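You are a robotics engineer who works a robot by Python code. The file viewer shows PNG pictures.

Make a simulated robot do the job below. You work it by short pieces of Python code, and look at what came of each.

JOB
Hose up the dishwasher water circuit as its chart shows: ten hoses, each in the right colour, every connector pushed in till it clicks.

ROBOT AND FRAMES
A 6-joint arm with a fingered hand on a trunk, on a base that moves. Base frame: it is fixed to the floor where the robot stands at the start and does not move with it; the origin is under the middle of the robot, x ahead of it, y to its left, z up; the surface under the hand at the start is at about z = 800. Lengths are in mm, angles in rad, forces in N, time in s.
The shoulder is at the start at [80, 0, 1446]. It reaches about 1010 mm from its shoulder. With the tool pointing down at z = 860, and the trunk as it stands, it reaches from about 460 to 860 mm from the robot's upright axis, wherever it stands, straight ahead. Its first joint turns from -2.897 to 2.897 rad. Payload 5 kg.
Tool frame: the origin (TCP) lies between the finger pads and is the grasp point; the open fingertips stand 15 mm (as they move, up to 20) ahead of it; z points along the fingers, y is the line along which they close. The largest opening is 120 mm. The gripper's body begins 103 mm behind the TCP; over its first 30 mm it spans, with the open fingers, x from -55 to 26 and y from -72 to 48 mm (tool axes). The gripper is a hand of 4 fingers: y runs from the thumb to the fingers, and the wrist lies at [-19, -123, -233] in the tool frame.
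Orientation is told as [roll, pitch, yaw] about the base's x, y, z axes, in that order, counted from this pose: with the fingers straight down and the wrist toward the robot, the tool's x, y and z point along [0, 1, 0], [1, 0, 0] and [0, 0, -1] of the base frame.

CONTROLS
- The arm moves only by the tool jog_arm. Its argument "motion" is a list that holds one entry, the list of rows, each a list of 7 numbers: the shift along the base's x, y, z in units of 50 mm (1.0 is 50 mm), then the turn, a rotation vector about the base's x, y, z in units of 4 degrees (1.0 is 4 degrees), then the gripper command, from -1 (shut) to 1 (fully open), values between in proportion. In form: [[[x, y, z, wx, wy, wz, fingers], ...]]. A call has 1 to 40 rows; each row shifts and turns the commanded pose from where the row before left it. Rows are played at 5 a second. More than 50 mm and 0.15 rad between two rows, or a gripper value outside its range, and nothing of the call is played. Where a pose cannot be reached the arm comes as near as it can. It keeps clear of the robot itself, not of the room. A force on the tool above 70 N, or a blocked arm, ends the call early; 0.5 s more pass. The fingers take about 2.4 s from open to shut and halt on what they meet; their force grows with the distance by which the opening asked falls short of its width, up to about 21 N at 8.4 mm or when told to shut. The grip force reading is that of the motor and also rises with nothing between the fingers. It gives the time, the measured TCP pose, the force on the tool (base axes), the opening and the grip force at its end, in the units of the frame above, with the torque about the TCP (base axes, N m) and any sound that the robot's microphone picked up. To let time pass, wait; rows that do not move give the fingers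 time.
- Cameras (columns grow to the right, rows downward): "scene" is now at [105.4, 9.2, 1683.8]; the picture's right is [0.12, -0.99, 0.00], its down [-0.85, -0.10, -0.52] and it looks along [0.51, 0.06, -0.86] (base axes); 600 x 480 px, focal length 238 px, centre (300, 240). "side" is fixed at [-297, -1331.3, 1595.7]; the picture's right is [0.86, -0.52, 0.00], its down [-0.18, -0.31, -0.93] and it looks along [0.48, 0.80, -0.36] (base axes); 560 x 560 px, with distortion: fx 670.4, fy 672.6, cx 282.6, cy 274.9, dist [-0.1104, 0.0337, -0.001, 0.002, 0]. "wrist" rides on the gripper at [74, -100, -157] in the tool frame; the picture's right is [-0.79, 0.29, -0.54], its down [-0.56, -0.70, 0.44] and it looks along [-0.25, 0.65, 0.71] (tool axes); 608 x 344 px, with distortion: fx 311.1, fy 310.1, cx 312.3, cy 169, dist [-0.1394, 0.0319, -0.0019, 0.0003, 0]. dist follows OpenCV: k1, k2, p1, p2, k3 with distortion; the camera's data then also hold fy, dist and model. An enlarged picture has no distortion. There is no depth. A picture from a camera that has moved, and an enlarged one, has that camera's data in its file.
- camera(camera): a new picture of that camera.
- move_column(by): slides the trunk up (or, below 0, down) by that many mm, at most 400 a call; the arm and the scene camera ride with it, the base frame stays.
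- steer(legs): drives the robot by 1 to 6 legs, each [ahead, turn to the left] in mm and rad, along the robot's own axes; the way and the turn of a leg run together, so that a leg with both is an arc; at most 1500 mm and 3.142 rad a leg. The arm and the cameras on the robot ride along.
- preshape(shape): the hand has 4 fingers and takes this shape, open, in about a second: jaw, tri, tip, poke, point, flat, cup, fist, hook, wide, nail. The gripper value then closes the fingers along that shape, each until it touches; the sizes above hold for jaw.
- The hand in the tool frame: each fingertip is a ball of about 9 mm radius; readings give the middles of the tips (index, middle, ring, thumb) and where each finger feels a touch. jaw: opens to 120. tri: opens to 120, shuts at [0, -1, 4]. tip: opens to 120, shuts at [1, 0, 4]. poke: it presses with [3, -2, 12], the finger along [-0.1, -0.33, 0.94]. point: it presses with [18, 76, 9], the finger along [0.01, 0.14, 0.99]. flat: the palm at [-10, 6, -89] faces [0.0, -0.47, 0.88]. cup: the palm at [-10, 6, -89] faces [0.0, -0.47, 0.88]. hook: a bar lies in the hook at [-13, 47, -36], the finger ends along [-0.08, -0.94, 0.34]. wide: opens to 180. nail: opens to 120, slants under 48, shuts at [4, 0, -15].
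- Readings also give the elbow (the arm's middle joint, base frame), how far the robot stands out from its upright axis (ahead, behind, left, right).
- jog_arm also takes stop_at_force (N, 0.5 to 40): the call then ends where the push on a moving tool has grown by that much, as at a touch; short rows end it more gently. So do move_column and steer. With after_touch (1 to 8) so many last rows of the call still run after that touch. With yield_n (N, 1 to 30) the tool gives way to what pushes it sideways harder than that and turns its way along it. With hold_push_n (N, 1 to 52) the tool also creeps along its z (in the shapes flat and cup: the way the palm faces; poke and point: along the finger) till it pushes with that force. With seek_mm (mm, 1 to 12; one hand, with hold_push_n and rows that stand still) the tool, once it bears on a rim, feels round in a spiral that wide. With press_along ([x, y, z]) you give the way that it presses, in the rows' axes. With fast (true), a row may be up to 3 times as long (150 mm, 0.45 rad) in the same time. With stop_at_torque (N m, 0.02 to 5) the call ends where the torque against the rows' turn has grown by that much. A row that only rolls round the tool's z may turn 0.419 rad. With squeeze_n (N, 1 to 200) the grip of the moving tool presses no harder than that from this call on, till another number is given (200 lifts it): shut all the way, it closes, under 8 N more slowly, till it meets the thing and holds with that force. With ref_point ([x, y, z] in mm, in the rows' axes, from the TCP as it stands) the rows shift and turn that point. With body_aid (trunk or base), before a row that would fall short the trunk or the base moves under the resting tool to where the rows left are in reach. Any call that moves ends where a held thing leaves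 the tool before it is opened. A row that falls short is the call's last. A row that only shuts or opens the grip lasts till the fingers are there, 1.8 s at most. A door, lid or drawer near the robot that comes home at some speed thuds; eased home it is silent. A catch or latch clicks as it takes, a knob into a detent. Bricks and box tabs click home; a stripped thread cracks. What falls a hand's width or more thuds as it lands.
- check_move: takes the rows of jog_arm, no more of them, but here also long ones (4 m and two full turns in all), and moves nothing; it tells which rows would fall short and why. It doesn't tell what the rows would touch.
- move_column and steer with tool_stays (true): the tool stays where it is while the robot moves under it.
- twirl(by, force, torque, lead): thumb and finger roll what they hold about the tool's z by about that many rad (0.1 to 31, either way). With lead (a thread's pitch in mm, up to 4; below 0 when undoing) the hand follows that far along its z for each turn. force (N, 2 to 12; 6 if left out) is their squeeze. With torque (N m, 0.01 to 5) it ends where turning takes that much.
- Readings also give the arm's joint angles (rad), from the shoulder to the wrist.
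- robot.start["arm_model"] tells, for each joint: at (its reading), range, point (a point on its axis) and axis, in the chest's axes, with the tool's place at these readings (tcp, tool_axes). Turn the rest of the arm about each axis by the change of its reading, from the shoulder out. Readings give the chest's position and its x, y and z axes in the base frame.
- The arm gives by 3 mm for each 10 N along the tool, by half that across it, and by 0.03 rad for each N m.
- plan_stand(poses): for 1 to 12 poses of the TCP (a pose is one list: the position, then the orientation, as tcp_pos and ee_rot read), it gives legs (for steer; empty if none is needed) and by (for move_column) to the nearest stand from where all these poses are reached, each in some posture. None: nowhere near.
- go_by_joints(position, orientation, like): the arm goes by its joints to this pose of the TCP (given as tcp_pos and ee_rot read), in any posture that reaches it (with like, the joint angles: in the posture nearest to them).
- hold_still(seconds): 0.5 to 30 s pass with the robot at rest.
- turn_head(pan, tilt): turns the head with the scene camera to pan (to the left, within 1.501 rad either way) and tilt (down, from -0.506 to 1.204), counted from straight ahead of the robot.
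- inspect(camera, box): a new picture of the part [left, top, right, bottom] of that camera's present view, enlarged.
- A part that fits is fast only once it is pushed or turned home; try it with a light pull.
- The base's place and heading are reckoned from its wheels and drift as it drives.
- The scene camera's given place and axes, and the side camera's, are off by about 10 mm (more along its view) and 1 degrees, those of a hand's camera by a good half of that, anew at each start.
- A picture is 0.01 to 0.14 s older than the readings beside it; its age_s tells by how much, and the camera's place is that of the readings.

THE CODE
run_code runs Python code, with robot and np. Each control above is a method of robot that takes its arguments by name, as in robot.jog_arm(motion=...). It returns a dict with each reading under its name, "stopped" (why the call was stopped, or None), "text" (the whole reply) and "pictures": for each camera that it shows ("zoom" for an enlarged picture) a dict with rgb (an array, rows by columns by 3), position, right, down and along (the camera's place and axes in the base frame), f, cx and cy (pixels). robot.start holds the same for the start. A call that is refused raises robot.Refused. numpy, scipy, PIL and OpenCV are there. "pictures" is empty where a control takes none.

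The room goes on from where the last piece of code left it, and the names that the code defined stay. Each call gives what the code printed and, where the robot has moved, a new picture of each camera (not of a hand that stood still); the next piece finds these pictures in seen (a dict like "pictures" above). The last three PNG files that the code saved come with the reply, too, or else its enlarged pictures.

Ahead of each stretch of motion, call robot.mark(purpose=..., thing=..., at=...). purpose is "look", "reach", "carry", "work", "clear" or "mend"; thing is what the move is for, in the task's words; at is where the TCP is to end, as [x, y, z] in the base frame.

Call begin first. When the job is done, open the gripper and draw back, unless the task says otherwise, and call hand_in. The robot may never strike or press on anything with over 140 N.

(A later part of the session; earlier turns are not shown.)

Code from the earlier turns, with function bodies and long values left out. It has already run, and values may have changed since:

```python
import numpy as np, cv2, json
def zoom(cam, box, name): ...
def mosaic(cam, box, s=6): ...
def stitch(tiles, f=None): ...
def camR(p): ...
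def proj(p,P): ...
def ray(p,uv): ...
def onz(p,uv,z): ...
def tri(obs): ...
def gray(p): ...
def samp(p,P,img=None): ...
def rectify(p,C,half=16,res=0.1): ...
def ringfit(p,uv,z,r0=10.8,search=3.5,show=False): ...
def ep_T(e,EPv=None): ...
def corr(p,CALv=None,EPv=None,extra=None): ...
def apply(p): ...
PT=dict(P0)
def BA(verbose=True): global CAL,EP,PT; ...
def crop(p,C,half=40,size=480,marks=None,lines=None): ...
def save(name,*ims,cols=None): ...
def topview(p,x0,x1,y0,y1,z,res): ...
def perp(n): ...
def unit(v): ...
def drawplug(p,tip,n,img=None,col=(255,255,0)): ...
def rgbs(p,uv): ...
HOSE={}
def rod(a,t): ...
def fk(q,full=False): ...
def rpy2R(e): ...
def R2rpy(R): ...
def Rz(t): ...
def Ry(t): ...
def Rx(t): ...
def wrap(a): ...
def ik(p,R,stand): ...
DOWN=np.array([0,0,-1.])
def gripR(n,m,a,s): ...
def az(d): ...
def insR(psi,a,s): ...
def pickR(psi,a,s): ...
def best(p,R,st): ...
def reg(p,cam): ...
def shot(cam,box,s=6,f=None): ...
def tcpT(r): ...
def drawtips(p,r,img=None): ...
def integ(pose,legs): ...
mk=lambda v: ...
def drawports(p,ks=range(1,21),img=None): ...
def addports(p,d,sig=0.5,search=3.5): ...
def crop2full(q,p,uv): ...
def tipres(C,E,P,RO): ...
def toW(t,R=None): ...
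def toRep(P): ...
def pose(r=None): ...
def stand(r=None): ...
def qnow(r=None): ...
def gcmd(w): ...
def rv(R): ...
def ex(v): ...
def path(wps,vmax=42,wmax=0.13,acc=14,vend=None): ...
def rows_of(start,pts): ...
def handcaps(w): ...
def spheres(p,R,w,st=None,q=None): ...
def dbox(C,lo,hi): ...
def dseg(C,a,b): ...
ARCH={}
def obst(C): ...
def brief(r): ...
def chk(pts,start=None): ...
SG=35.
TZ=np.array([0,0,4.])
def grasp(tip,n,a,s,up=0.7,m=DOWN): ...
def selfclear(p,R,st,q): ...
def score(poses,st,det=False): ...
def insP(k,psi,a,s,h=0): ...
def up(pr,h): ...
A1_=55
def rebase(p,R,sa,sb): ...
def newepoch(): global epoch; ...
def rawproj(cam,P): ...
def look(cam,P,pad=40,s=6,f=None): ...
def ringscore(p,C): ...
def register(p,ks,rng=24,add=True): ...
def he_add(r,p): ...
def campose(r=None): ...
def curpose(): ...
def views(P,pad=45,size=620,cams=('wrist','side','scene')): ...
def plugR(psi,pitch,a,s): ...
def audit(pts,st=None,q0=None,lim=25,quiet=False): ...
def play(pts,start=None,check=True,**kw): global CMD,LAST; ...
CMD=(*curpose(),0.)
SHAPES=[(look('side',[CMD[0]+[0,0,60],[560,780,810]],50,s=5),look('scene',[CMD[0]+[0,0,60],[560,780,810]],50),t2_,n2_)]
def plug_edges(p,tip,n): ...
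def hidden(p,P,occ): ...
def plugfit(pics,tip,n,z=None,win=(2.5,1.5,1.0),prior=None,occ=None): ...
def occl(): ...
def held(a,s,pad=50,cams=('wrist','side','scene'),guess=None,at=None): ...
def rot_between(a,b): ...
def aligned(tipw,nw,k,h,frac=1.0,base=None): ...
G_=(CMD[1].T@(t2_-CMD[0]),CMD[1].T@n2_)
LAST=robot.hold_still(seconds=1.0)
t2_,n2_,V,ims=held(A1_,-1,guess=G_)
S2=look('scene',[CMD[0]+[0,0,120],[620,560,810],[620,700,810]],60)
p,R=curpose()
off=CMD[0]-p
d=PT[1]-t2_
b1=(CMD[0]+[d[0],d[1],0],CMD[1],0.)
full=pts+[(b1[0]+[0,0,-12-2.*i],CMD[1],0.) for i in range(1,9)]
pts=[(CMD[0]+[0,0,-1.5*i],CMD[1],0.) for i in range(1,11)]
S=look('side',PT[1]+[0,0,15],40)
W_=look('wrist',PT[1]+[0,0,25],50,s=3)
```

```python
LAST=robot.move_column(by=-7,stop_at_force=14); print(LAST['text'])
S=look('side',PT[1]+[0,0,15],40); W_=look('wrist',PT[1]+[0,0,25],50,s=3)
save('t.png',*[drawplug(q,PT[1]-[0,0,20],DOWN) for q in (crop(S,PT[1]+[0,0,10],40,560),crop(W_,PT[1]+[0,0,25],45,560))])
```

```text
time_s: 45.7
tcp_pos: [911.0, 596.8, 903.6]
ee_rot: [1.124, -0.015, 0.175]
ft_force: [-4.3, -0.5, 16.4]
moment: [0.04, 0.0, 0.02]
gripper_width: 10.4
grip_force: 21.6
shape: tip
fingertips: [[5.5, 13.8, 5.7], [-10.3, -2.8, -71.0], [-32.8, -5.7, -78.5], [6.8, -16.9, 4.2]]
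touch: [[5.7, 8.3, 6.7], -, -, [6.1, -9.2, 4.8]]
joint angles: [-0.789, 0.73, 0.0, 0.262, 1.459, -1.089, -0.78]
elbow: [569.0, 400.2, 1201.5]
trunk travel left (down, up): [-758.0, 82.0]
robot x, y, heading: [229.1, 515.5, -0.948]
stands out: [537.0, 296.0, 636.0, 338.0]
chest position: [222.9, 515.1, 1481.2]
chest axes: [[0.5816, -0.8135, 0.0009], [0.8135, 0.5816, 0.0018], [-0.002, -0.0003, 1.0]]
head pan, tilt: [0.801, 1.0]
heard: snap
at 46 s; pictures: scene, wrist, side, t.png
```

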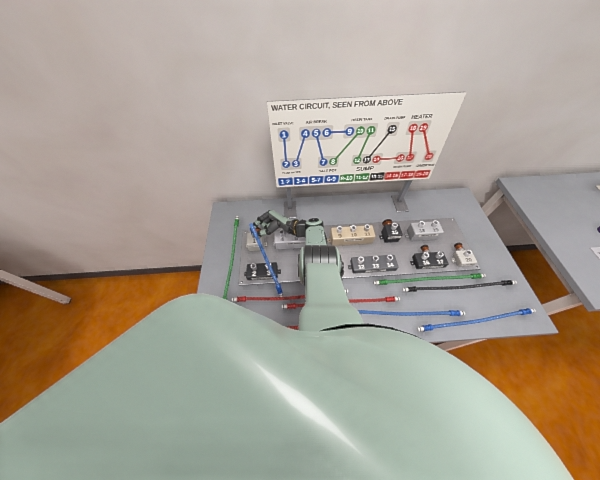

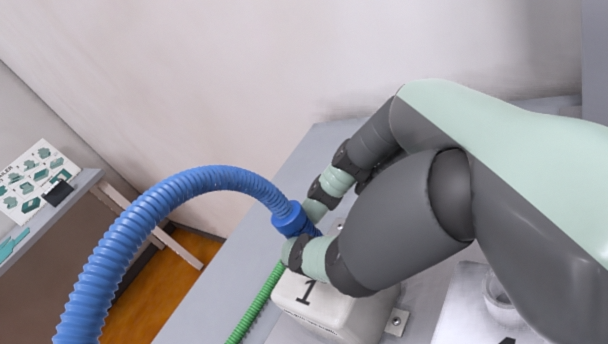

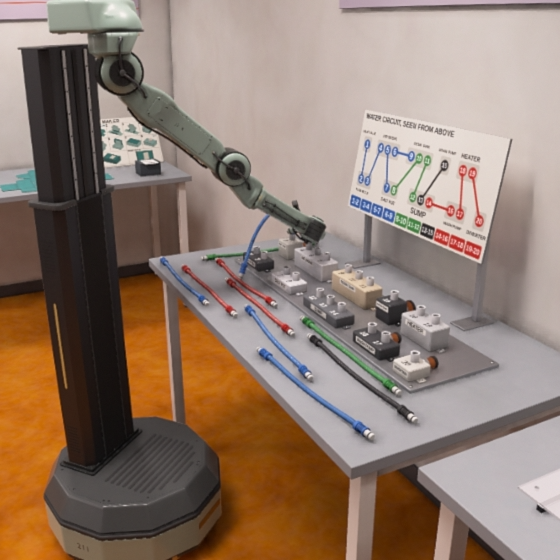

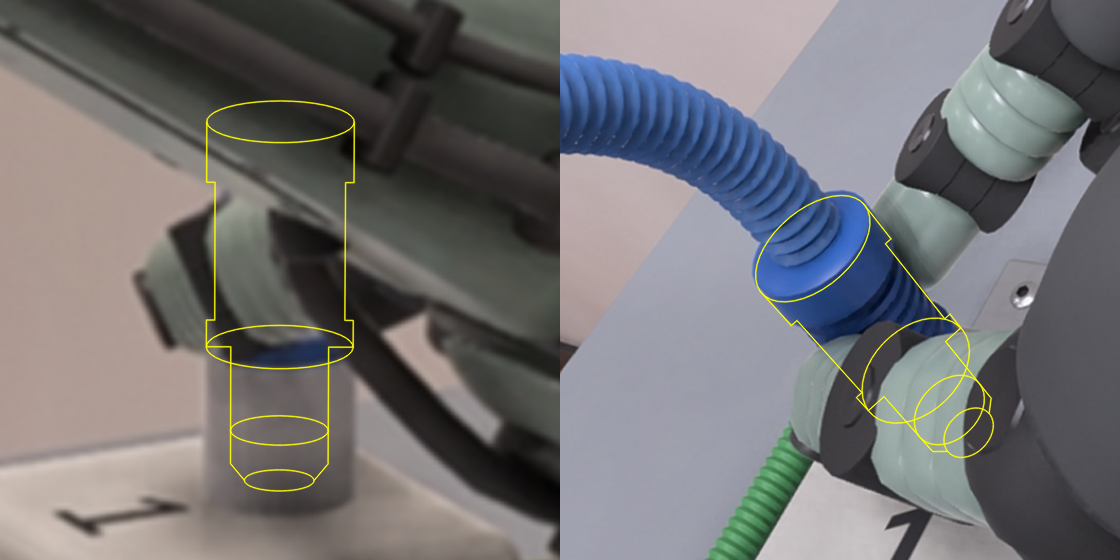

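```python
CMD=(CMD[0]+[0,0,-7],CMD[1],0.)
pts=[(CMD[0]+[-1,0,z],CMD[1],0.) for z in (4,9,13,16,18,18,18)]
play(pts)
S=look('side',PT[1]+[0,0,15],40); W_=look('wrist',PT[1]+[0,0,25],50,s=3)
save('t.png',*[drawplug(q,PT[1]-[0,0,20],DOWN) for q in (crop(S,PT[1]+[0,0,10],40,450),crop(W_,PT[1]+[0,0,25],45,450))])
```

```text
t 47.2 tcp [919.2 586.  911.9] F [-2.1, -0.6, -8.4] M [-0.07, 0.07, 0.01] w 9.9 gf 21.4 stopped None
   mean force: [-2.15, -0.74, -8.85]
   fingertips: [[1.7, 14.5, 4.9], [-10.3, -2.8, -71.0], [-32.8, -5.7, -78.5], [0.3, -16.2, 3.7]]
   touch: [[2.3, 8.8, 5.7], -, -, [0.7, -10.0, 5.4]]
   joints allow a turn about the tool's z of: [1.745, 0.0]
   err [-0.5  0.6 -1.5] [-0.002 -0.001  0.001]
at 47 s; pictures: scene, wrist, side, t.png
```

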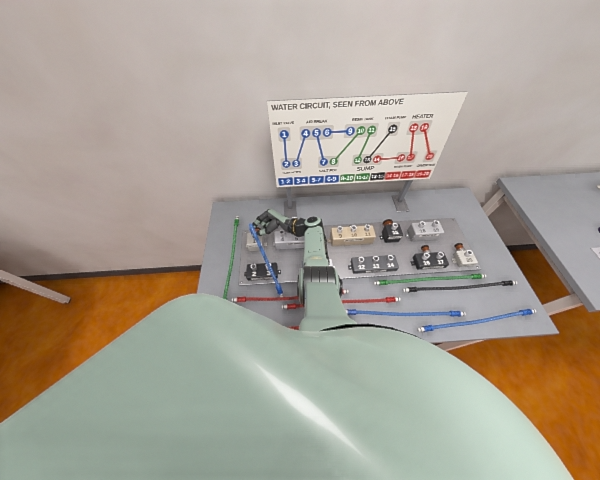

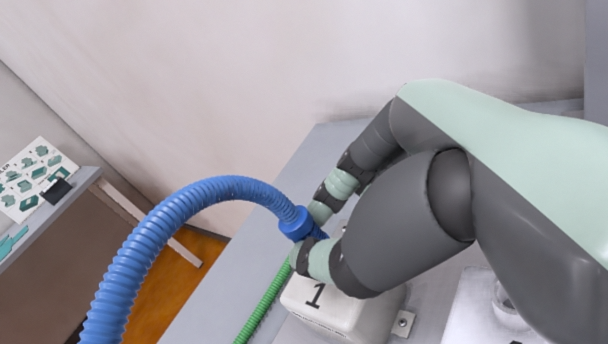

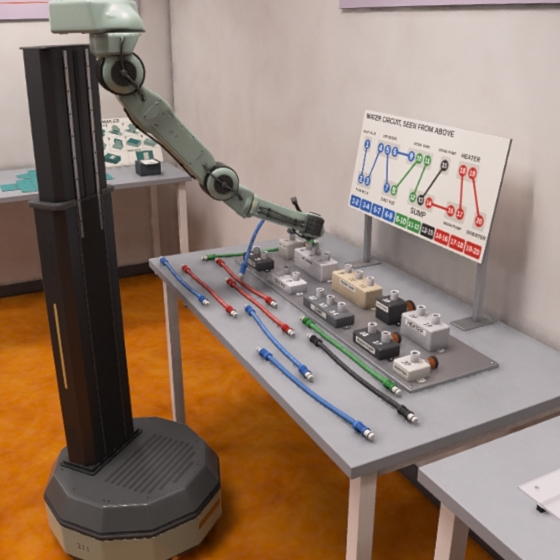

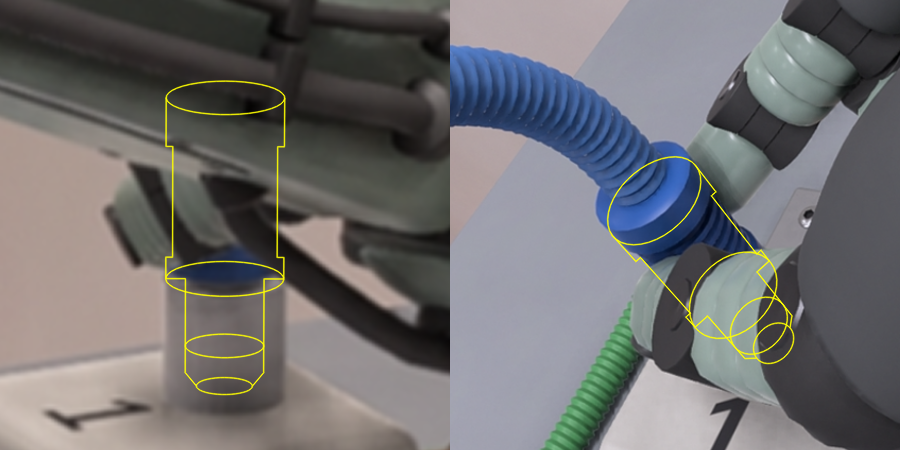

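```python
c=CMD[0]+[0,0,-5]; R=CMD[1]
robot.mark(purpose='clear',thing='blue hose at port 1',at=toRep(c-R[:,2]*70).round().tolist())
play([(c,R,0.),(c,R,40.)],check=False)
w1=(c-R[:,2]*45+[0,0,8],R,40.); w2=(np.array([850,440,975.]),insR(-80,50,-1),40.)
pts=path([CMD,w1,w2],vmax=32); audit(pts,lim=40); play(pts)
S=look('side',[PT[1]+[0,0,150],[620,500,810]],50,s=6); S2=look('scene',[PT[1]+[0,0,150],[620,480,810],[620,650,810]],50); W_=shot('wrist',[0,0,400,344],s=3,f=900.)
save('t.png',drawplug(S,PT[1]-[0,0,20],DOWN),drawplug(S2,PT[1]-[0,0,20],DOWN))
```

```text
t 49.1 tcp [917.9 585.8 910.9] F [-0.5, 0.5, -0.2] M [0.01, -0.04, 0.0] w 40.9 gf 0.1 stopped None
   fingertips: [[-1.1, 29.9, 5.3], [-11.2, -5.8, -56.9], [-33.1, -8.5, -65.1], [0.7, -30.0, 3.2]]
   joints allow a turn about the tool's z of: [1.571, 0.0]
   err [-1.6  0.4  1.6] [ 0.002 -0.004 -0.001]
rows 8 min margin 0.19 at 0 max dq 0.18 q end [-0.54  0.36  1.32  1.01 -1.46 -0.27]
{'blk1': (32.2, 'thumb', 0), 'blk4': (30.2, 'curl', 0), 'ports': (17.8, 'thumb', 0)}
t 51.2 tcp [848.4 439.9 976.1] F [0.4, -0.7, -0.3] M [0.0, 0.0, 0.06] w 41.0 gf 0.1 stopped None
   fingertips: [[-1.1, 29.9, 5.3], [-11.1, -4.0, -56.4], [-33.1, -8.5, -65.1], [0.7, -30.0, 3.2]]
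   joints allow a turn about the tool's z of: [1.571, -0.873]
   err [-1.1 -0.1  1.8] [ 0.003 -0.001 -0.005]
at 51 s; pictures: scene, wrist, side, t.png
```

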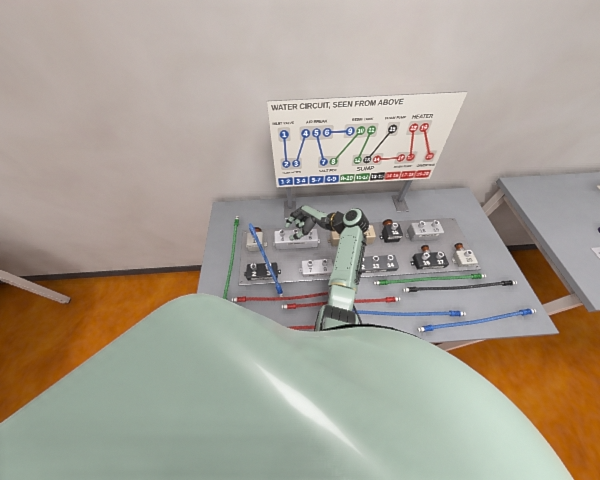

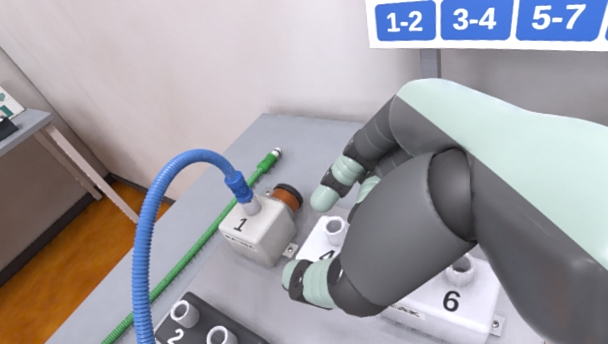

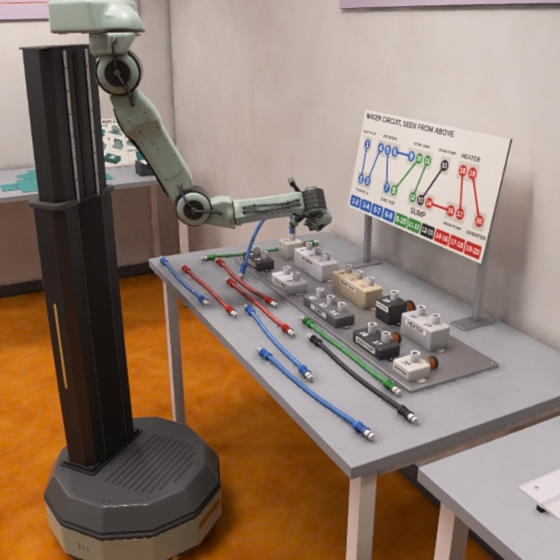

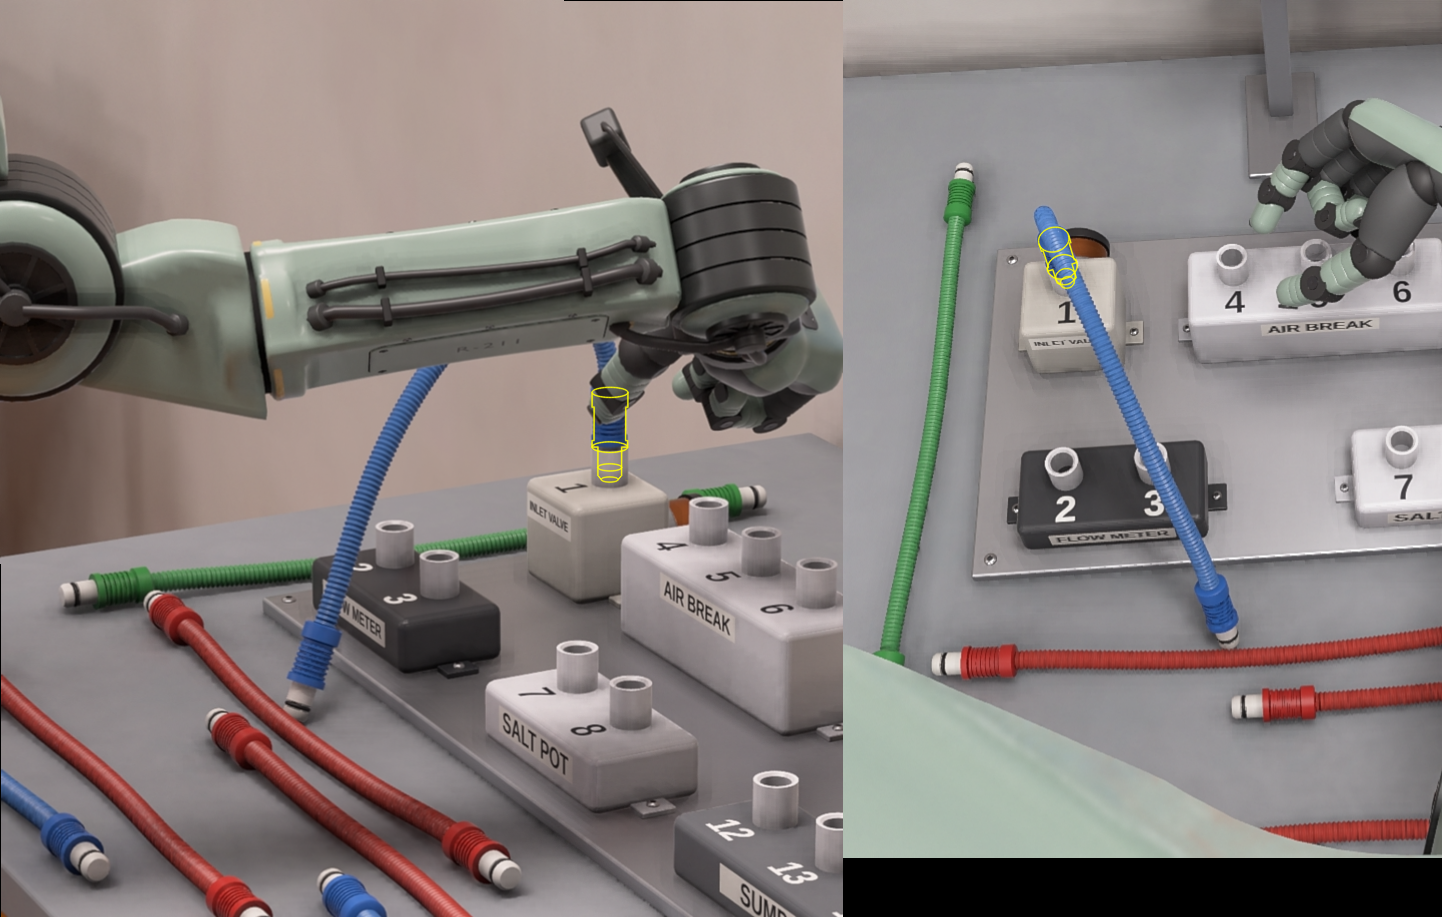

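```python
def findplug(obs,extra=(),show=True,occ=None):
    t=tri([(p,a) for p,a,b in obs])[0]; r=tri([(p,b) for p,a,b in obs])[0]; n=unit(t-r); t=(t+r)/2+n*26.7
    pics=[o[0] for o in obs]+list(extra); t,n=plugfit(pics,t,n,win=(3,2,1.2,1),occ=occ)
    print('tip',t.round(1),'n',n.round(3),'az %.0f pitch %.0f'%(np.degrees(np.arctan2(n[1],n[0]))%360,np.degrees(np.arcsin(-n[2]))))
    return t,n,[drawplug(crop(p,t-n*27,42,420),t,n) for p in pics]
tt,tn,ims=findplug([(S,(296,712),(324,628)),(S2,(386,640),(367,582))]); save('t.png',*ims)
SHAPES.append((S,S2,PT[1]-[0,0,20],DOWN))
def grasp2(tip,n,psi,a,s=-1):
    """grip a steep plug; the hand comes from azimuth psi"""
    D=ex(rot_between(DOWN,n)); R=D@insR(psi,a,s); return tip-n*SG-R@TZ,R
for psi in (230,250,270,290):
    for a in (40,48):
        g=grasp2(tt,tn,psi,a); print(psi,a,end=' '); audit([(*g,40.)],lim=30)
```

```text
tip [658.4 505.6 802. ] n [-0.447 -0.124 -0.886] az 196 pitch 62
230 40 rows 1 min margin 0.65 at 0 max dq 1.34 q end [-1.13 -0.22  1.92 -0.17 -1.28  1.07]
{'table': (16.7, 'index', 0), 'board': (17.1, 'index', 0)}
230 48 rows 1 min margin 0.63 at 0 max dq 1.35 q end [-1.07 -0.28  1.93 -0.09 -1.12  1.08]
{'table': (16.7, 'index', 0), 'board': (17.1, 'index', 0)}
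250 40 rows 1 min margin 0.69 at 0 max dq 0.82 q end [-0.9  -0.16  1.85  0.2  -1.31  0.55]
{'table': (13.3, 'index', 0), 'board': (12.2, 'index', 0), 'blk2': (22.0, 'index', 0), 'blk7': (26.0, 'curl', 0)}
250 48 rows 1 min margin 0.73 at 0 max dq 0.78 q end [-0.82 -0.19  1.84  0.34 -1.23  0.51]
{'table': (13.3, 'index', 0), 'board': (12.2, 'index', 0), 'blk2': (24.1, 'index', 0), 'blk7': (23.5, 'curl', 0)}
270 40 rows 1 min margin 0.53 at 0 max dq 0.54 q end [-0.76 -0.03  1.68  0.47 -1.47  0.14]
{'table': (11.3, 'index', 0), 'board': (10.4, 'index', 0), 'blk2': (9.7, 'index', 0), 'blk7': (19.5, 'curl', 0), 'ports': (27.3, 'palm', 0)}
270 48 rows 1 min margin 0.56 at 0 max dq 0.41 q end [-0.69 -0.04  1.63  0.6  -1.45  0.12]
{'table': (11.3, 'index', 0), 'board': (10.4, 'index', 0), 'blk2': (12.3, 'index', 0), 'blk7': (6.7, 'palm', 0), 'ports': (21.4, 'palm', 0)}
290 40 rows 1 min margin 0.37 at 0 max dq 0.38 q end [-0.71  0.14  1.41  0.63 -1.64 -0.17]
{'table': (10.9, 'index', 0), 'board': (7.9, 'curl', 0), 'blk2': (-3.8, 'index', 0), 'blk7': (14.8, 'palm', 0), 'ports': (25.2, 'palm', 0)}
290 48 rows 1 min margin 0.37 at 0 max dq 0.28 q end [-0.66  0.16  1.32  0.74 -1.64 -0.17]
{'table': (7.2, 'curl', 0), 'board': (0.2, 'curl', 0), 'blk2': (-0.8, 'index', 0), 'blk7': (0.4, 'palm', 0), 'ports': (15.0, 'palm', 0)}
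at 51 s; pictures: t.png
```

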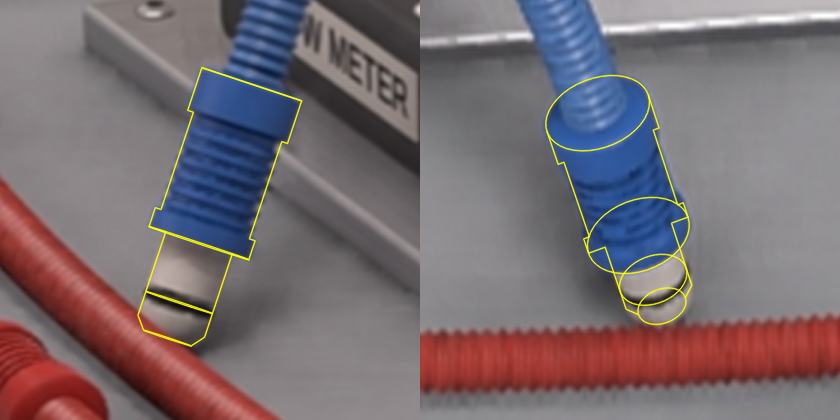

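```python
def tailcurve(k,tt,tn,H=95):
    a=PT[k]+[0,0,33.5]; b=tt-tn*53.5; t=np.linspace(0,1,14)[:,None]
    for H in range(60,400,4):
        C=(1-t)**3*a+3*(1-t)**2*t*(a+[0,0,H*.8])+3*(1-t)*t**2*(b-tn*H*1.2)+t**3*b
        if np.linalg.norm(np.diff(C,axis=0),axis=1).sum()>356: break
    return np.vstack([PT[k],C])
A2_=48; PS2=250
gp,gR=grasp2(tt,tn,PS2,A2_); ARCH['cur']=tailcurve(1,tt,tn)
pre=(gp-gR[:,2]*50,gR,42.)
w1=(np.array([720,420,930.]),ex(rv(gR@CMD[1].T)*.7)@CMD[1],42.)
pts=path([CMD,w1,pre,(gp,gR,42.)],vmax=35,vend=5); audit(pts,lim=40)
robot.mark(purpose='reach',thing='free end of the blue hose from port 1',at=toRep(gp).round().tolist())
play(pts)
V=views(tt-tn*30); t_,n_=plugfit(V,tt,tn,occ=occl()); p,R=curpose(); print(t_-tt, 'grip point in tool',(R.T@(t_-n_*SG-p)).round(1))
save('t.png',*[drawtips(q,LAST,drawplug(q,t_,n_)) for q in [crop(v,tt-tn*30,45,500) for v in V]])
```

```text
rows 13 min margin 0.48 at 4 max dq 0.14 q end [-0.82 -0.19  1.84  0.34 -1.23  0.51]
{'table': (13.0, 'index', 12), 'board': (11.3, 'index', 12), 'blk2': (23.7, 'index', 12), 'blk7': (23.5, 'curl', 12), 'cur': (16.1, 'index', 10)}
t 54.2 tcp [674.  508.2 837.1] F [-0.2, -0.5, 0.3] M [-0.02, 0.03, 0.01] w 41.3 gf 0.0 stopped None
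   fingertips: [[-1.1, 29.9, 5.3], [-11.1, -4.0, -56.4], [-33.1, -8.5, -65.1], [-0.4, -31.0, 3.4]]
   joints allow a turn about the tool's z of: [1.396, -2.618]
   err [-0.8  0.7  1.2] [-0.001 -0.009  0.001]
[ 0.94852396  1.84141353 -0.52537211] grip point in tool [0.6 1.5 5.6]
at 54 s; pictures: scene, wrist, side, t.png
```

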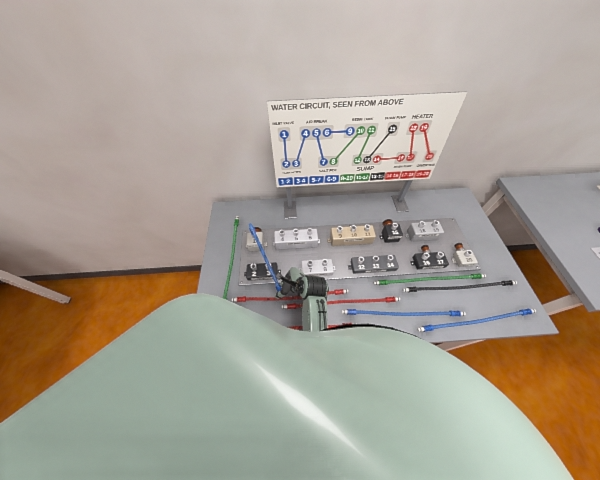

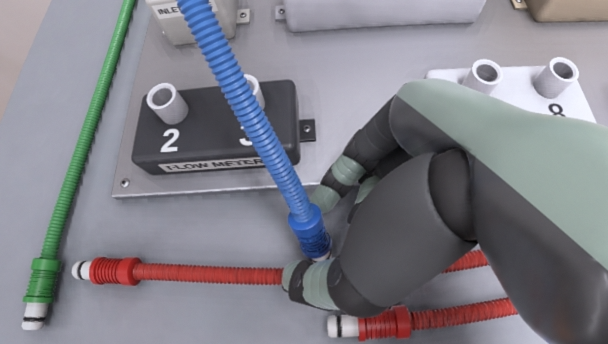

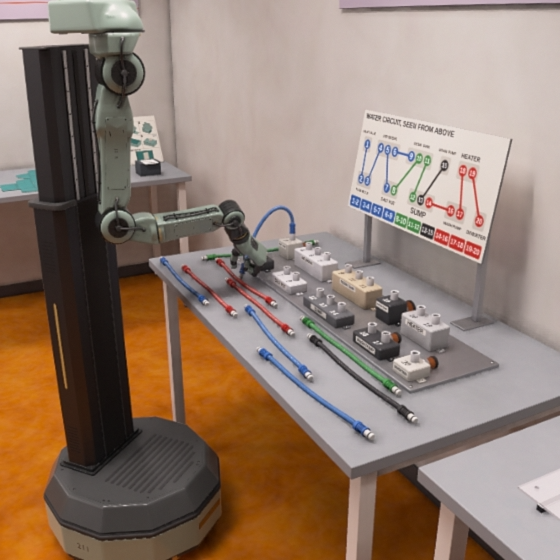

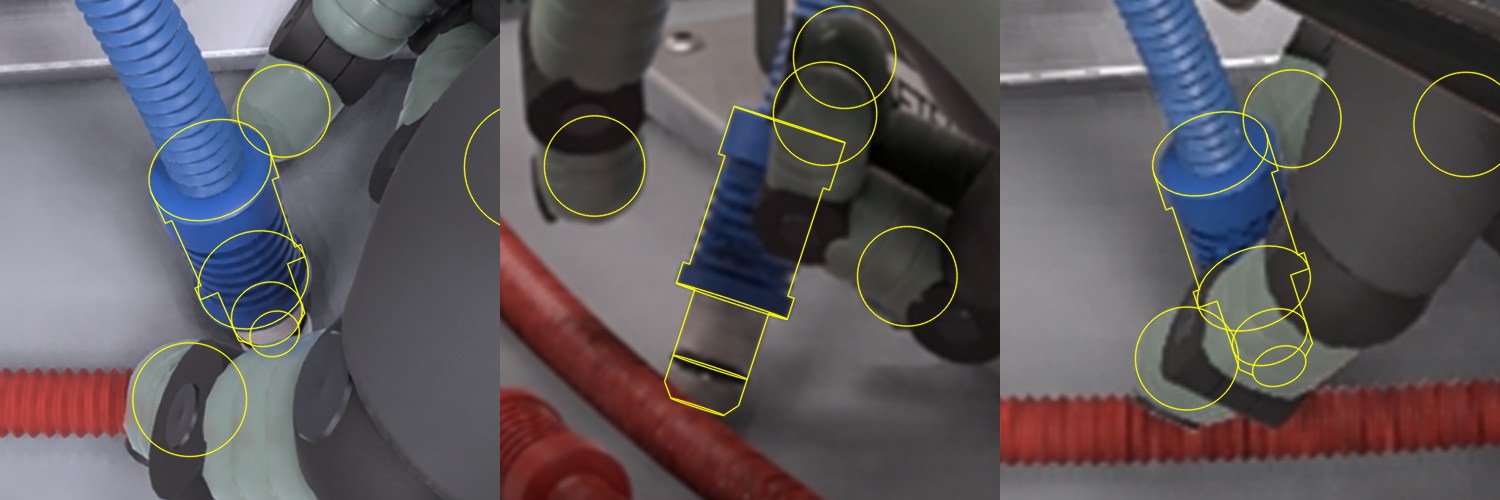

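```python
c=gp+gR@np.array([0,1.5,1.2])
play([(c,gR,0.),(c,gR,0.)],check=False)
ARCH.pop('cur',None)
hp,hR=insP(2,240,A2_,-1,h=20+12)
mid=ex(rv(hR@gR.T)*.5)@gR
pts=path([CMD,(c+[5,5,45],ex(rv(hR@gR.T)*.15)@gR,0.),((c+hp)/2*[1,1,0]+[0,0,922],mid,0.),(hp+[-4,-4,10],hR,0.),(hp,hR,0.)],vmax=28,vend=5); audit(pts,lim=40)
robot.mark(purpose='carry',thing='blue hose connector to port 2',at=toRep(hp).round().tolist())
play(pts)
t2_,n2_,V,ims=held(A2_,-1); print(t2_-PT[2]); save('t.png',*ims)
```

```text
t 55.1 tcp [674.9 507.4 834. ] F [0.7, -0.1, -0.7] M [0.0, -0.03, -0.02] w 23.0 gf 0.1 stopped None
   fingertips: [[1.1, 18.9, 5.2], [-11.1, -4.0, -56.4], [-33.1, -8.5, -65.1], [-0.6, -21.7, 3.9]]
   joints allow a turn about the tool's z of: [1.396, -2.618]
   err [ 0.2 -0.4 -0. ] [-0.001 -0.011  0.002]
rows 11 min margin 0.55 at 4 max dq 0.16 q end [-1.16 -0.19  1.84  0.06 -0.64  1.  ]
{'table': (24.2, 'index', 0), 'board': (25.8, 'index', 0), 'blk2': (26.6, 'index', 0), 'blk7': (25.7, 'curl', 0), 'ports': (35.5, 'thumb', 10)}
t 57.7 tcp [775.  600.5 914.4] F [0.4, 0.3, -0.5] M [0.01, -0.05, 0.0] w 13.5 gf 21.0 stopped None
   fingertips: [[1.6, 14.1, 4.3], [-11.1, -2.0, -68.2], [-33.3, -4.9, -77.6], [-0.5, -17.8, 3.0]]
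   touch: [[1.5, 7.8, 4.5], -, -, [0.4, -11.5, 3.5]]
   joints allow a turn about the tool's z of: [2.443, -0.175]
   err [-1.3 -0.4  0.3] [ 0.    -0.002 -0.002]
plug in tool [-27.2  -1.2  25.8] [-0.767  0.02   0.642] a=50.1 world [774.3 601.3 877.8] [ 0.002 -0.041 -0.999]
[-3.17268955 -1.55426789 12.57721203]
at 58 s; pictures: scene, wrist, side, t.png
```

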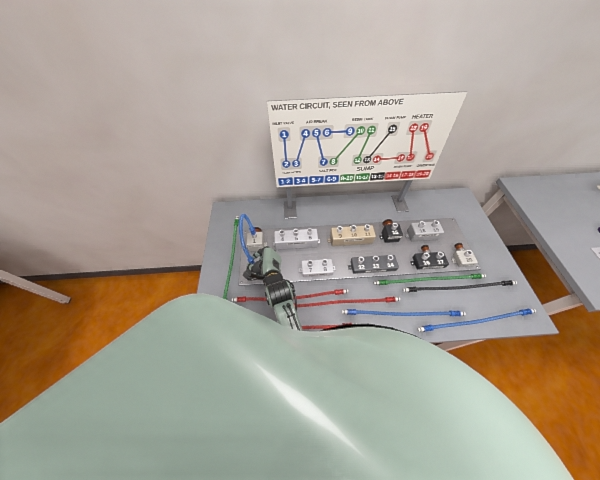

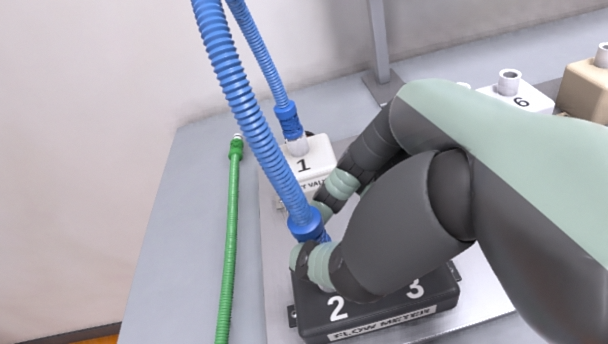

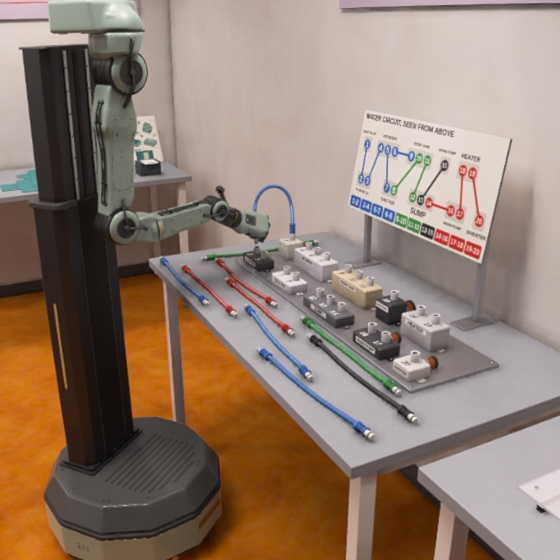

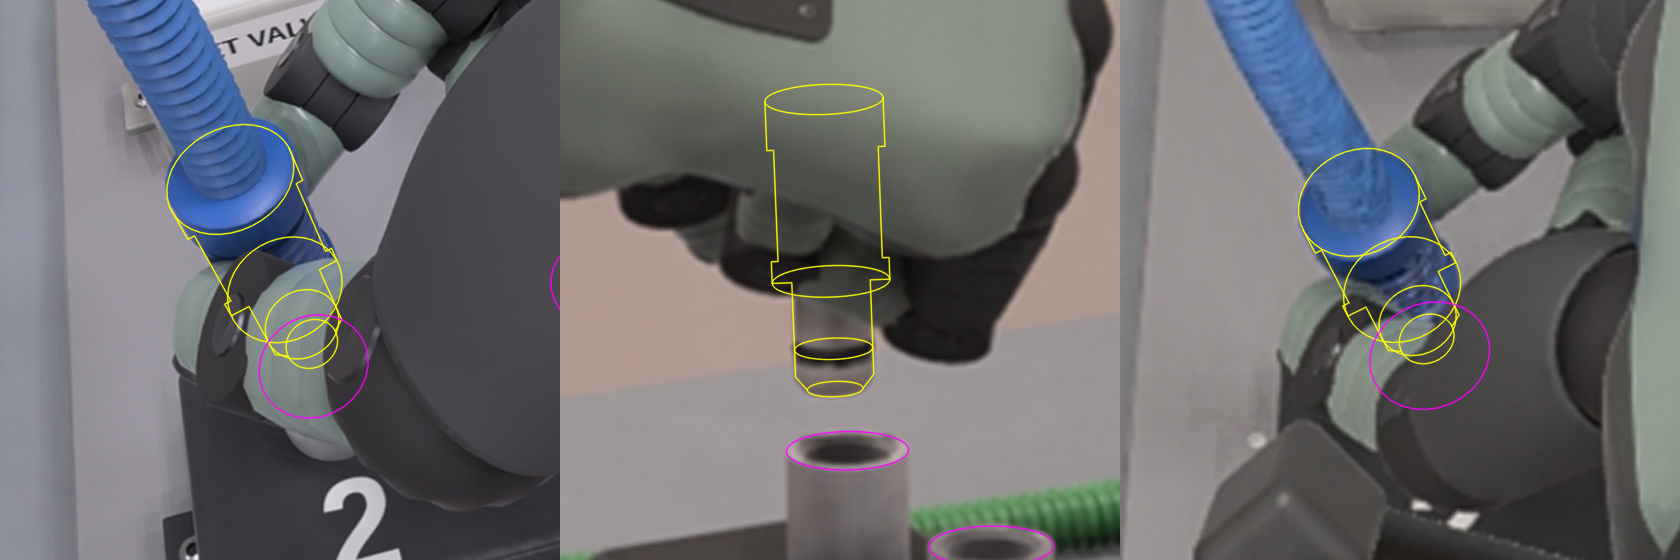

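```python
DONE={1:'blue'}
def meanF(r): return np.array(r.get('mean force',r['ft_force']))
def insert(k,tipw,nw,what,frac=0.8):
    global CMD
    h0=tipw[2]-PT[k][2]; A=lambda h:aligned(tipw,nw,k,h,frac,base=B0); B0=CMD
    hs=[h for h in (h0*0.6+1,3.5) if h<h0]+[0,-3,-6,-8]
    pts=path([CMD,A(min(h0,max(h0*.6,4)))],vmax=6,wmax=.06,acc=6)+[A(h) for h in (3,0,-3,-6,-8) if h<min(h0,max(h0*.6,4))]
    m,wo,_=audit(pts+[A(-26)],lim=12)
    robot.mark(purpose='work',thing='%s connector into port %d'%(what,k),at=toRep(A(-20)[0]).round().tolist())
    play(pts,stop_at_force=7)
    if LAST['stopped']: print('stopped before the nose was in'); return False
    return press(k,[A(h) for h in np.arange(-10,-34.1,-2)],A(-20))
def press(k,pts,seat,f=15):
    global CMD
    play(pts,stop_at_force=f)
    if 'snap' not in LAST['text'] and 'click' not in LAST['text']: print('no snap yet'); return False
    return pull(k,seat)
def pull(k,seat,up=2.5):
    c=CMD[0].copy(); z1=seat[0][2]+up; n_=max(2,int(np.ceil((z1-c[2])/4)))
    pts=[(np.r_[c[:2],c[2]+(z1-c[2])*(i+1)/n_],CMD[1],0.) for i in range(n_)]; play(pts+[pts[-1]]*2,check=False)
    print('pull',meanF(LAST)); return True
ok=insert(2,t2_,n2_,'blue hose')
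def seatview(k,cams=('side','wrist','scene'),size=420):
    c=PT[k]+[0,0,12]; return [drawplug(crop(v,c,42,size),PT[k]-[0,0,20],DOWN) for v in views(c,42,cams=cams)]
save('t.png',*seatview(2))
```

```text
rows 8 min margin 0.74 at 0 max dq 0.06 q end [-1.15 -0.18  1.7   0.14 -0.51  0.95]
{'ports': (-1.9, 'curl', 7)}
t 59.5 tcp [778.2 600.5 895.2] F [-0.1, 0.7, 1.1] M [-0.01, -0.02, 0.01] w 13.5 gf 20.6 stopped None
   fingertips: [[1.6, 14.1, 4.3], [-11.1, -2.0, -68.2], [-33.3, -4.9, -77.6], [1.1, -18.0, 3.2]]
   touch: [[2.1, 7.8, 4.2], -, -, [0.5, -11.6, 2.7]]
   joints allow a turn about the tool's z of: [2.443, -0.175]
   err [-1.  -0.1  1.4] [ 0.003 -0.003 -0.001]
t 62.8 tcp [779.5 599.8 881.2] F [0.2, 0.0, 1.7] M [0.02, -0.02, -0.02] w 13.4 gf 21.4 stopped stopped in row 13: the force on the tool changed by as much as was asked; the commanded pose now lies on the row's line, as far along as the tool got
   fingertips: [[1.6, 14.1, 4.3], [-11.1, -2.0, -68.2], [-33.3, -4.9, -77.6], [2.5, -18.2, 3.7]]
   touch: [[2.4, 8.9, 3.9], -, -, [0.7, -11.4, 3.2]]
   joints allow a turn about the tool's z of: [2.443, 0.0]
   heard: snap
   stopped in row 13: the force on the tool changed by as much as was asked; the commanded pose now lies on the row's line, as far along as the tool got
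t 63.7 tcp [779.1 599.5 882.1] F [0.4, -1.2, -1.5] M [0.0, 0.02, -0.03] w 14.6 gf 9.5 stopped None
   mean force: [0.38, -0.27, -1.03]
   fingertips: [[1.6, 14.1, 4.3], [-10.6, -1.7, -69.1], [-33.3, -4.9, -77.6], [0.7, -18.9, 2.7]]
   touch: [[1.1, 8.1, 4.2], -, -, [0.2, -11.2, 2.7]]
   joints allow a turn about the tool's z of: [2.443, 0.0]
   err [-0.4 -0.1 -2.4] [-0.002  0.003 -0.   ]
pull [ 0.38 -0.27 -1.03]
at 64 s; pictures: scene, wrist, side, t.png
```

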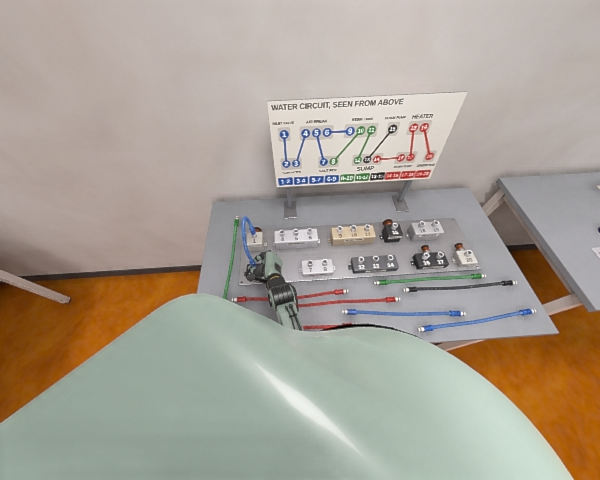

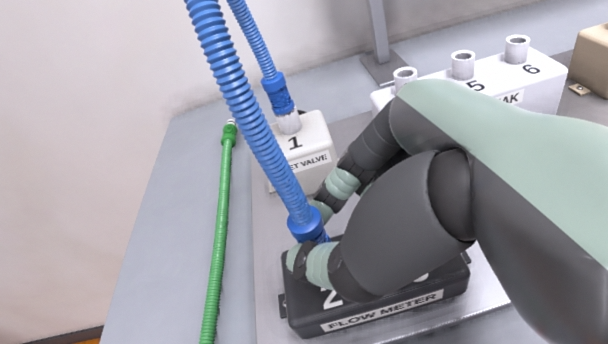

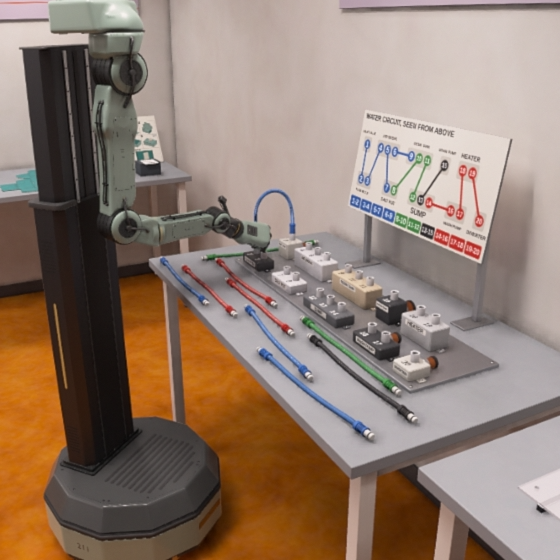

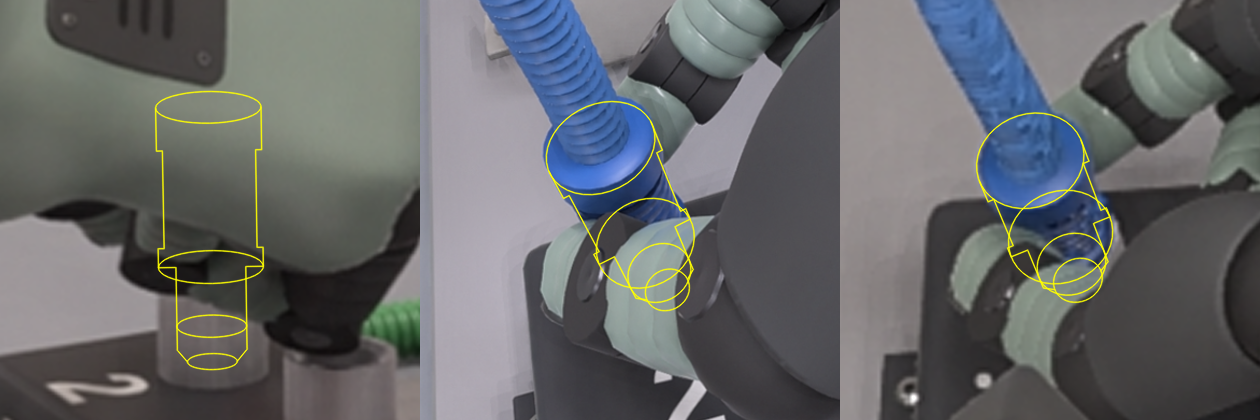

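```python
def pull(k=None,seat=None,dist=9):
    z0=curpose()[0][2]; f0=meanF(LAST)[2]
    pts=[(CMD[0]+[0,0,1.5*(i+1)],CMD[1],0.) for i in range(int(dist/1.5))]
    play(pts+[pts[-1]],check=False,stop_at_force=4+max(f0,0)); ok=bool(LAST['stopped']) or meanF(LAST)[2]<-3
    print('pull holds' if ok else 'PULL DID NOT BITE','rise %.1f'%(curpose()[0][2]-z0)); return ok
def release(k,what,back=50,w=40.):
    R=CMD[1]; c=CMD[0]
    robot.mark(purpose='clear',thing='%s at port %d'%(what,k),at=toRep(c-R[:,2]*back).round().tolist())
    play([(c,R,w)],check=False)
    return (c-R[:,2]*back+[0,0,6],R,w)
ok=pull()
if ok:
    DONE[2]='blue'; w1=release(2,'blue hose')
    tip,n=HOSE['B2'][1]; A1_=50; gp,gR=grasp(tip,n,A1_,-1,up=2.3); print(tip,gp)
    w2=(np.array([640,470,935.]),ex(rv(gR@CMD[1].T)*.45)@CMD[1],38.); hv=(gp+[6,0,55],gR,34.)
    pts=path([CMD,w1,w2,hv,(gp,gR,34.)],vmax=38,vend=5); audit(pts,lim=50); chk(pts)
```

```text
t 64.8 tcp [777.2 600.9 881.3] F [-1.0, -0.4, -4.9] M [-0.04, -0.01, -0.04] w 13.2 gf 16.9 stopped stopped in row 3: the force on the tool changed by as much as was asked; the commanded pose now lies on the row's line, as far along as the tool got
   fingertips: [[1.6, 14.1, 4.3], [-10.4, -3.3, -68.7], [-33.3, -4.9, -77.6], [0.7, -18.9, 2.7]]
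   touch: [[1.4, 8.1, 3.7], -, -, [1.5, -10.6, 3.6]]
   joints allow a turn about the tool's z of: [2.443, 0.0]
   stopped in row 3: the force on the tool changed by as much as was asked; the commanded pose now lies on the row's line, as far along as the tool got
pull holds rise 0.3
t 67.0 tcp [778.1 600.7 883.6] F [0.2, -0.4, 0.8] M [-0.07, -0.04, 0.02] w 38.7 gf 0.1 stopped None
   mean force: [-0.45, -0.28, -1.43]
   fingertips: [[1.9, 30.1, 4.9], [-12.0, -5.0, -57.2], [-32.8, -8.8, -66.2], [-0.2, -30.3, 3.7]]
   joints allow a turn about the tool's z of: [2.443, 0.0]
   err [1.  0.6 0.9] [ 0.003 -0.002  0.001]
[468.97133874 353.36168874 810.20020525] [471.953682   390.81410715 815.56655722]
rows 21 min margin 0.24 at 10 max dq 0.12 q end [-1.85 -0.6   1.94 -0.91 -1.52  0.87]
{'table': (3.3, 'thumb', 20), 'blk2': (34.5, 'thumb', 0), 'ports': (12.8, 'curl', 0), 'column': (42.0, 'upper', 7)}
every row is in reach
fingertips at the last pose, as now bent (base frame): [[493.0, 398.0, 811.0], [461.0, 430.0, 867.0], [456.0, 420.0, 888.0], [432.0, 403.0, 813.0]]
at 67 s; pictures: scene, wrist, side
```

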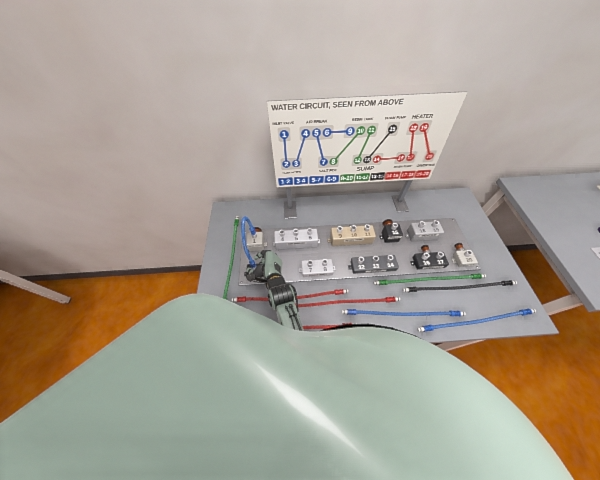

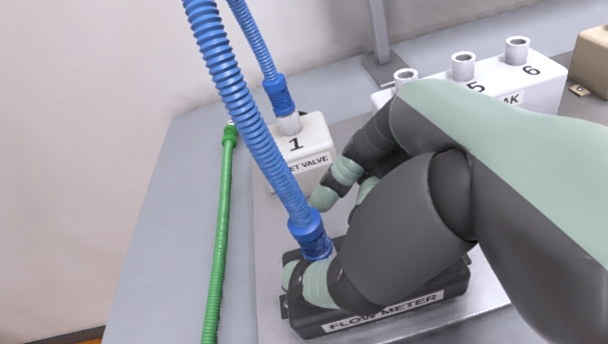

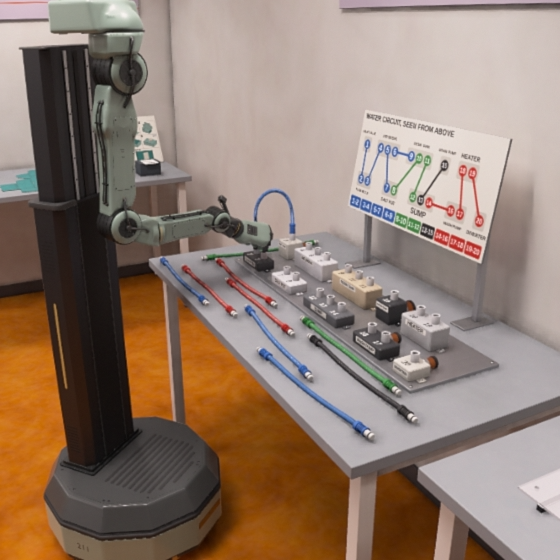

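```python
def hang(pitch,ell,mp,N=36,L=357.):
    """planar free-hanging hose from a plug with nose pitched down; returns r,z from the plug's rear end, tail plug included"""
    ds=L/N; th=np.radians(np.linspace(pitch,-70,N+1))
    for it in range(400):
        tm=(th[1:]+th[:-1])/2; r=np.r_[0,np.cumsum(np.cos(tm))*ds]; rp=r[-1]+np.cos(th[-1])*22
        rm=(r[1:]+r[:-1])/2
        M=np.array([((rm[i+1:]-rm[i]).sum()*ds+mp*(rp-rm[i])) for i in range(N)])
        new=np.radians(pitch)-np.r_[0,np.cumsum(M/ell**3*ds)]
        if np.abs(new-th).max()<1e-4: break
        th=th+0.15*(new-th)
    z=np.r_[0,np.cumsum(np.sin(tm))*ds]
    return np.c_[np.r_[r,r[-1]+53.5*np.cos(th[-1])],np.r_[z,z[-1]+53.5*np.sin(th[-1])]],np.degrees(th[-1])
for mp in (60,120,200):
    for ell in (120,140,160,180):
        C,t=hang(90,ell,mp); print(mp,ell,C[-1].round(0),'top',C[:,1].max().round(0),round(t))
S=look('side',[PT[1]+[0,0,170],PT[2]],40,s=6)
robot.mark(purpose='reach',thing='blue hose for 3-4',at=toRep(gp).round().tolist())
gp=gp+[-1.5,0,0]
pts=path([CMD,w1,w2,(gp+[6,0,55],gR,32.),(gp,gR,32.)],vmax=38,vend=4); play(pts)
V=views(tip-n*30); t_,n_=plugfit(V,tip,n,occ=occl()); p,R=curpose(); print(t_-tip, 'grip point in tool',(R.T@(t_-n_*SG-p)).round(1))
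save('t.png',*[drawtips(q,LAST,drawplug(q,t_,n_)) for q in [crop(v,tip-n*30,45,500) for v in V[:2]]],seatview(2,('side',),500)[0])
```

```text
60 120 [ 178. -257.] top 38.0 -80
60 140 [ 245. -194.] top 51.0 -67
60 160 [312. -96.] top 70.0 -46
60 180 [349.  56.] top 105.0 -17
120 120 [ 151. -274.] top 35.0 -85
120 140 [ 206. -228.] top 46.0 -76
120 160 [ 266. -162.] top 59.0 -63
120 180 [320. -67.] top 78.0 -43
200 120 [ 131. -289.] top 32.0 -88
200 140 [ 174. -251.] top 41.0 -82
200 160 [ 225. -204.] top 52.0 -73
200 180 [ 276. -140.] top 65.0 -60
t 71.6 tcp [471.9 391.7 815.7] F [0.0, 0.6, 0.3] M [-0.02, 0.04, 0.0] w 29.8 gf 0.1 stopped None
   fingertips: [[0.1, 26.1, 5.4], [-11.6, -5.1, -56.4], [-32.8, -8.8, -66.2], [0.0, -26.8, 3.5]]
   joints allow a turn about the tool's z of: [0.698, -1.047]
   err [ 0.7  1.1 -0.4] [ 0.003  0.006 -0.001]
[ 0.99967356  2.01742203 -0.72601693] grip point in tool [2.3 0.2 5.1]
at 72 s; pictures: scene, wrist, side, t.png
```

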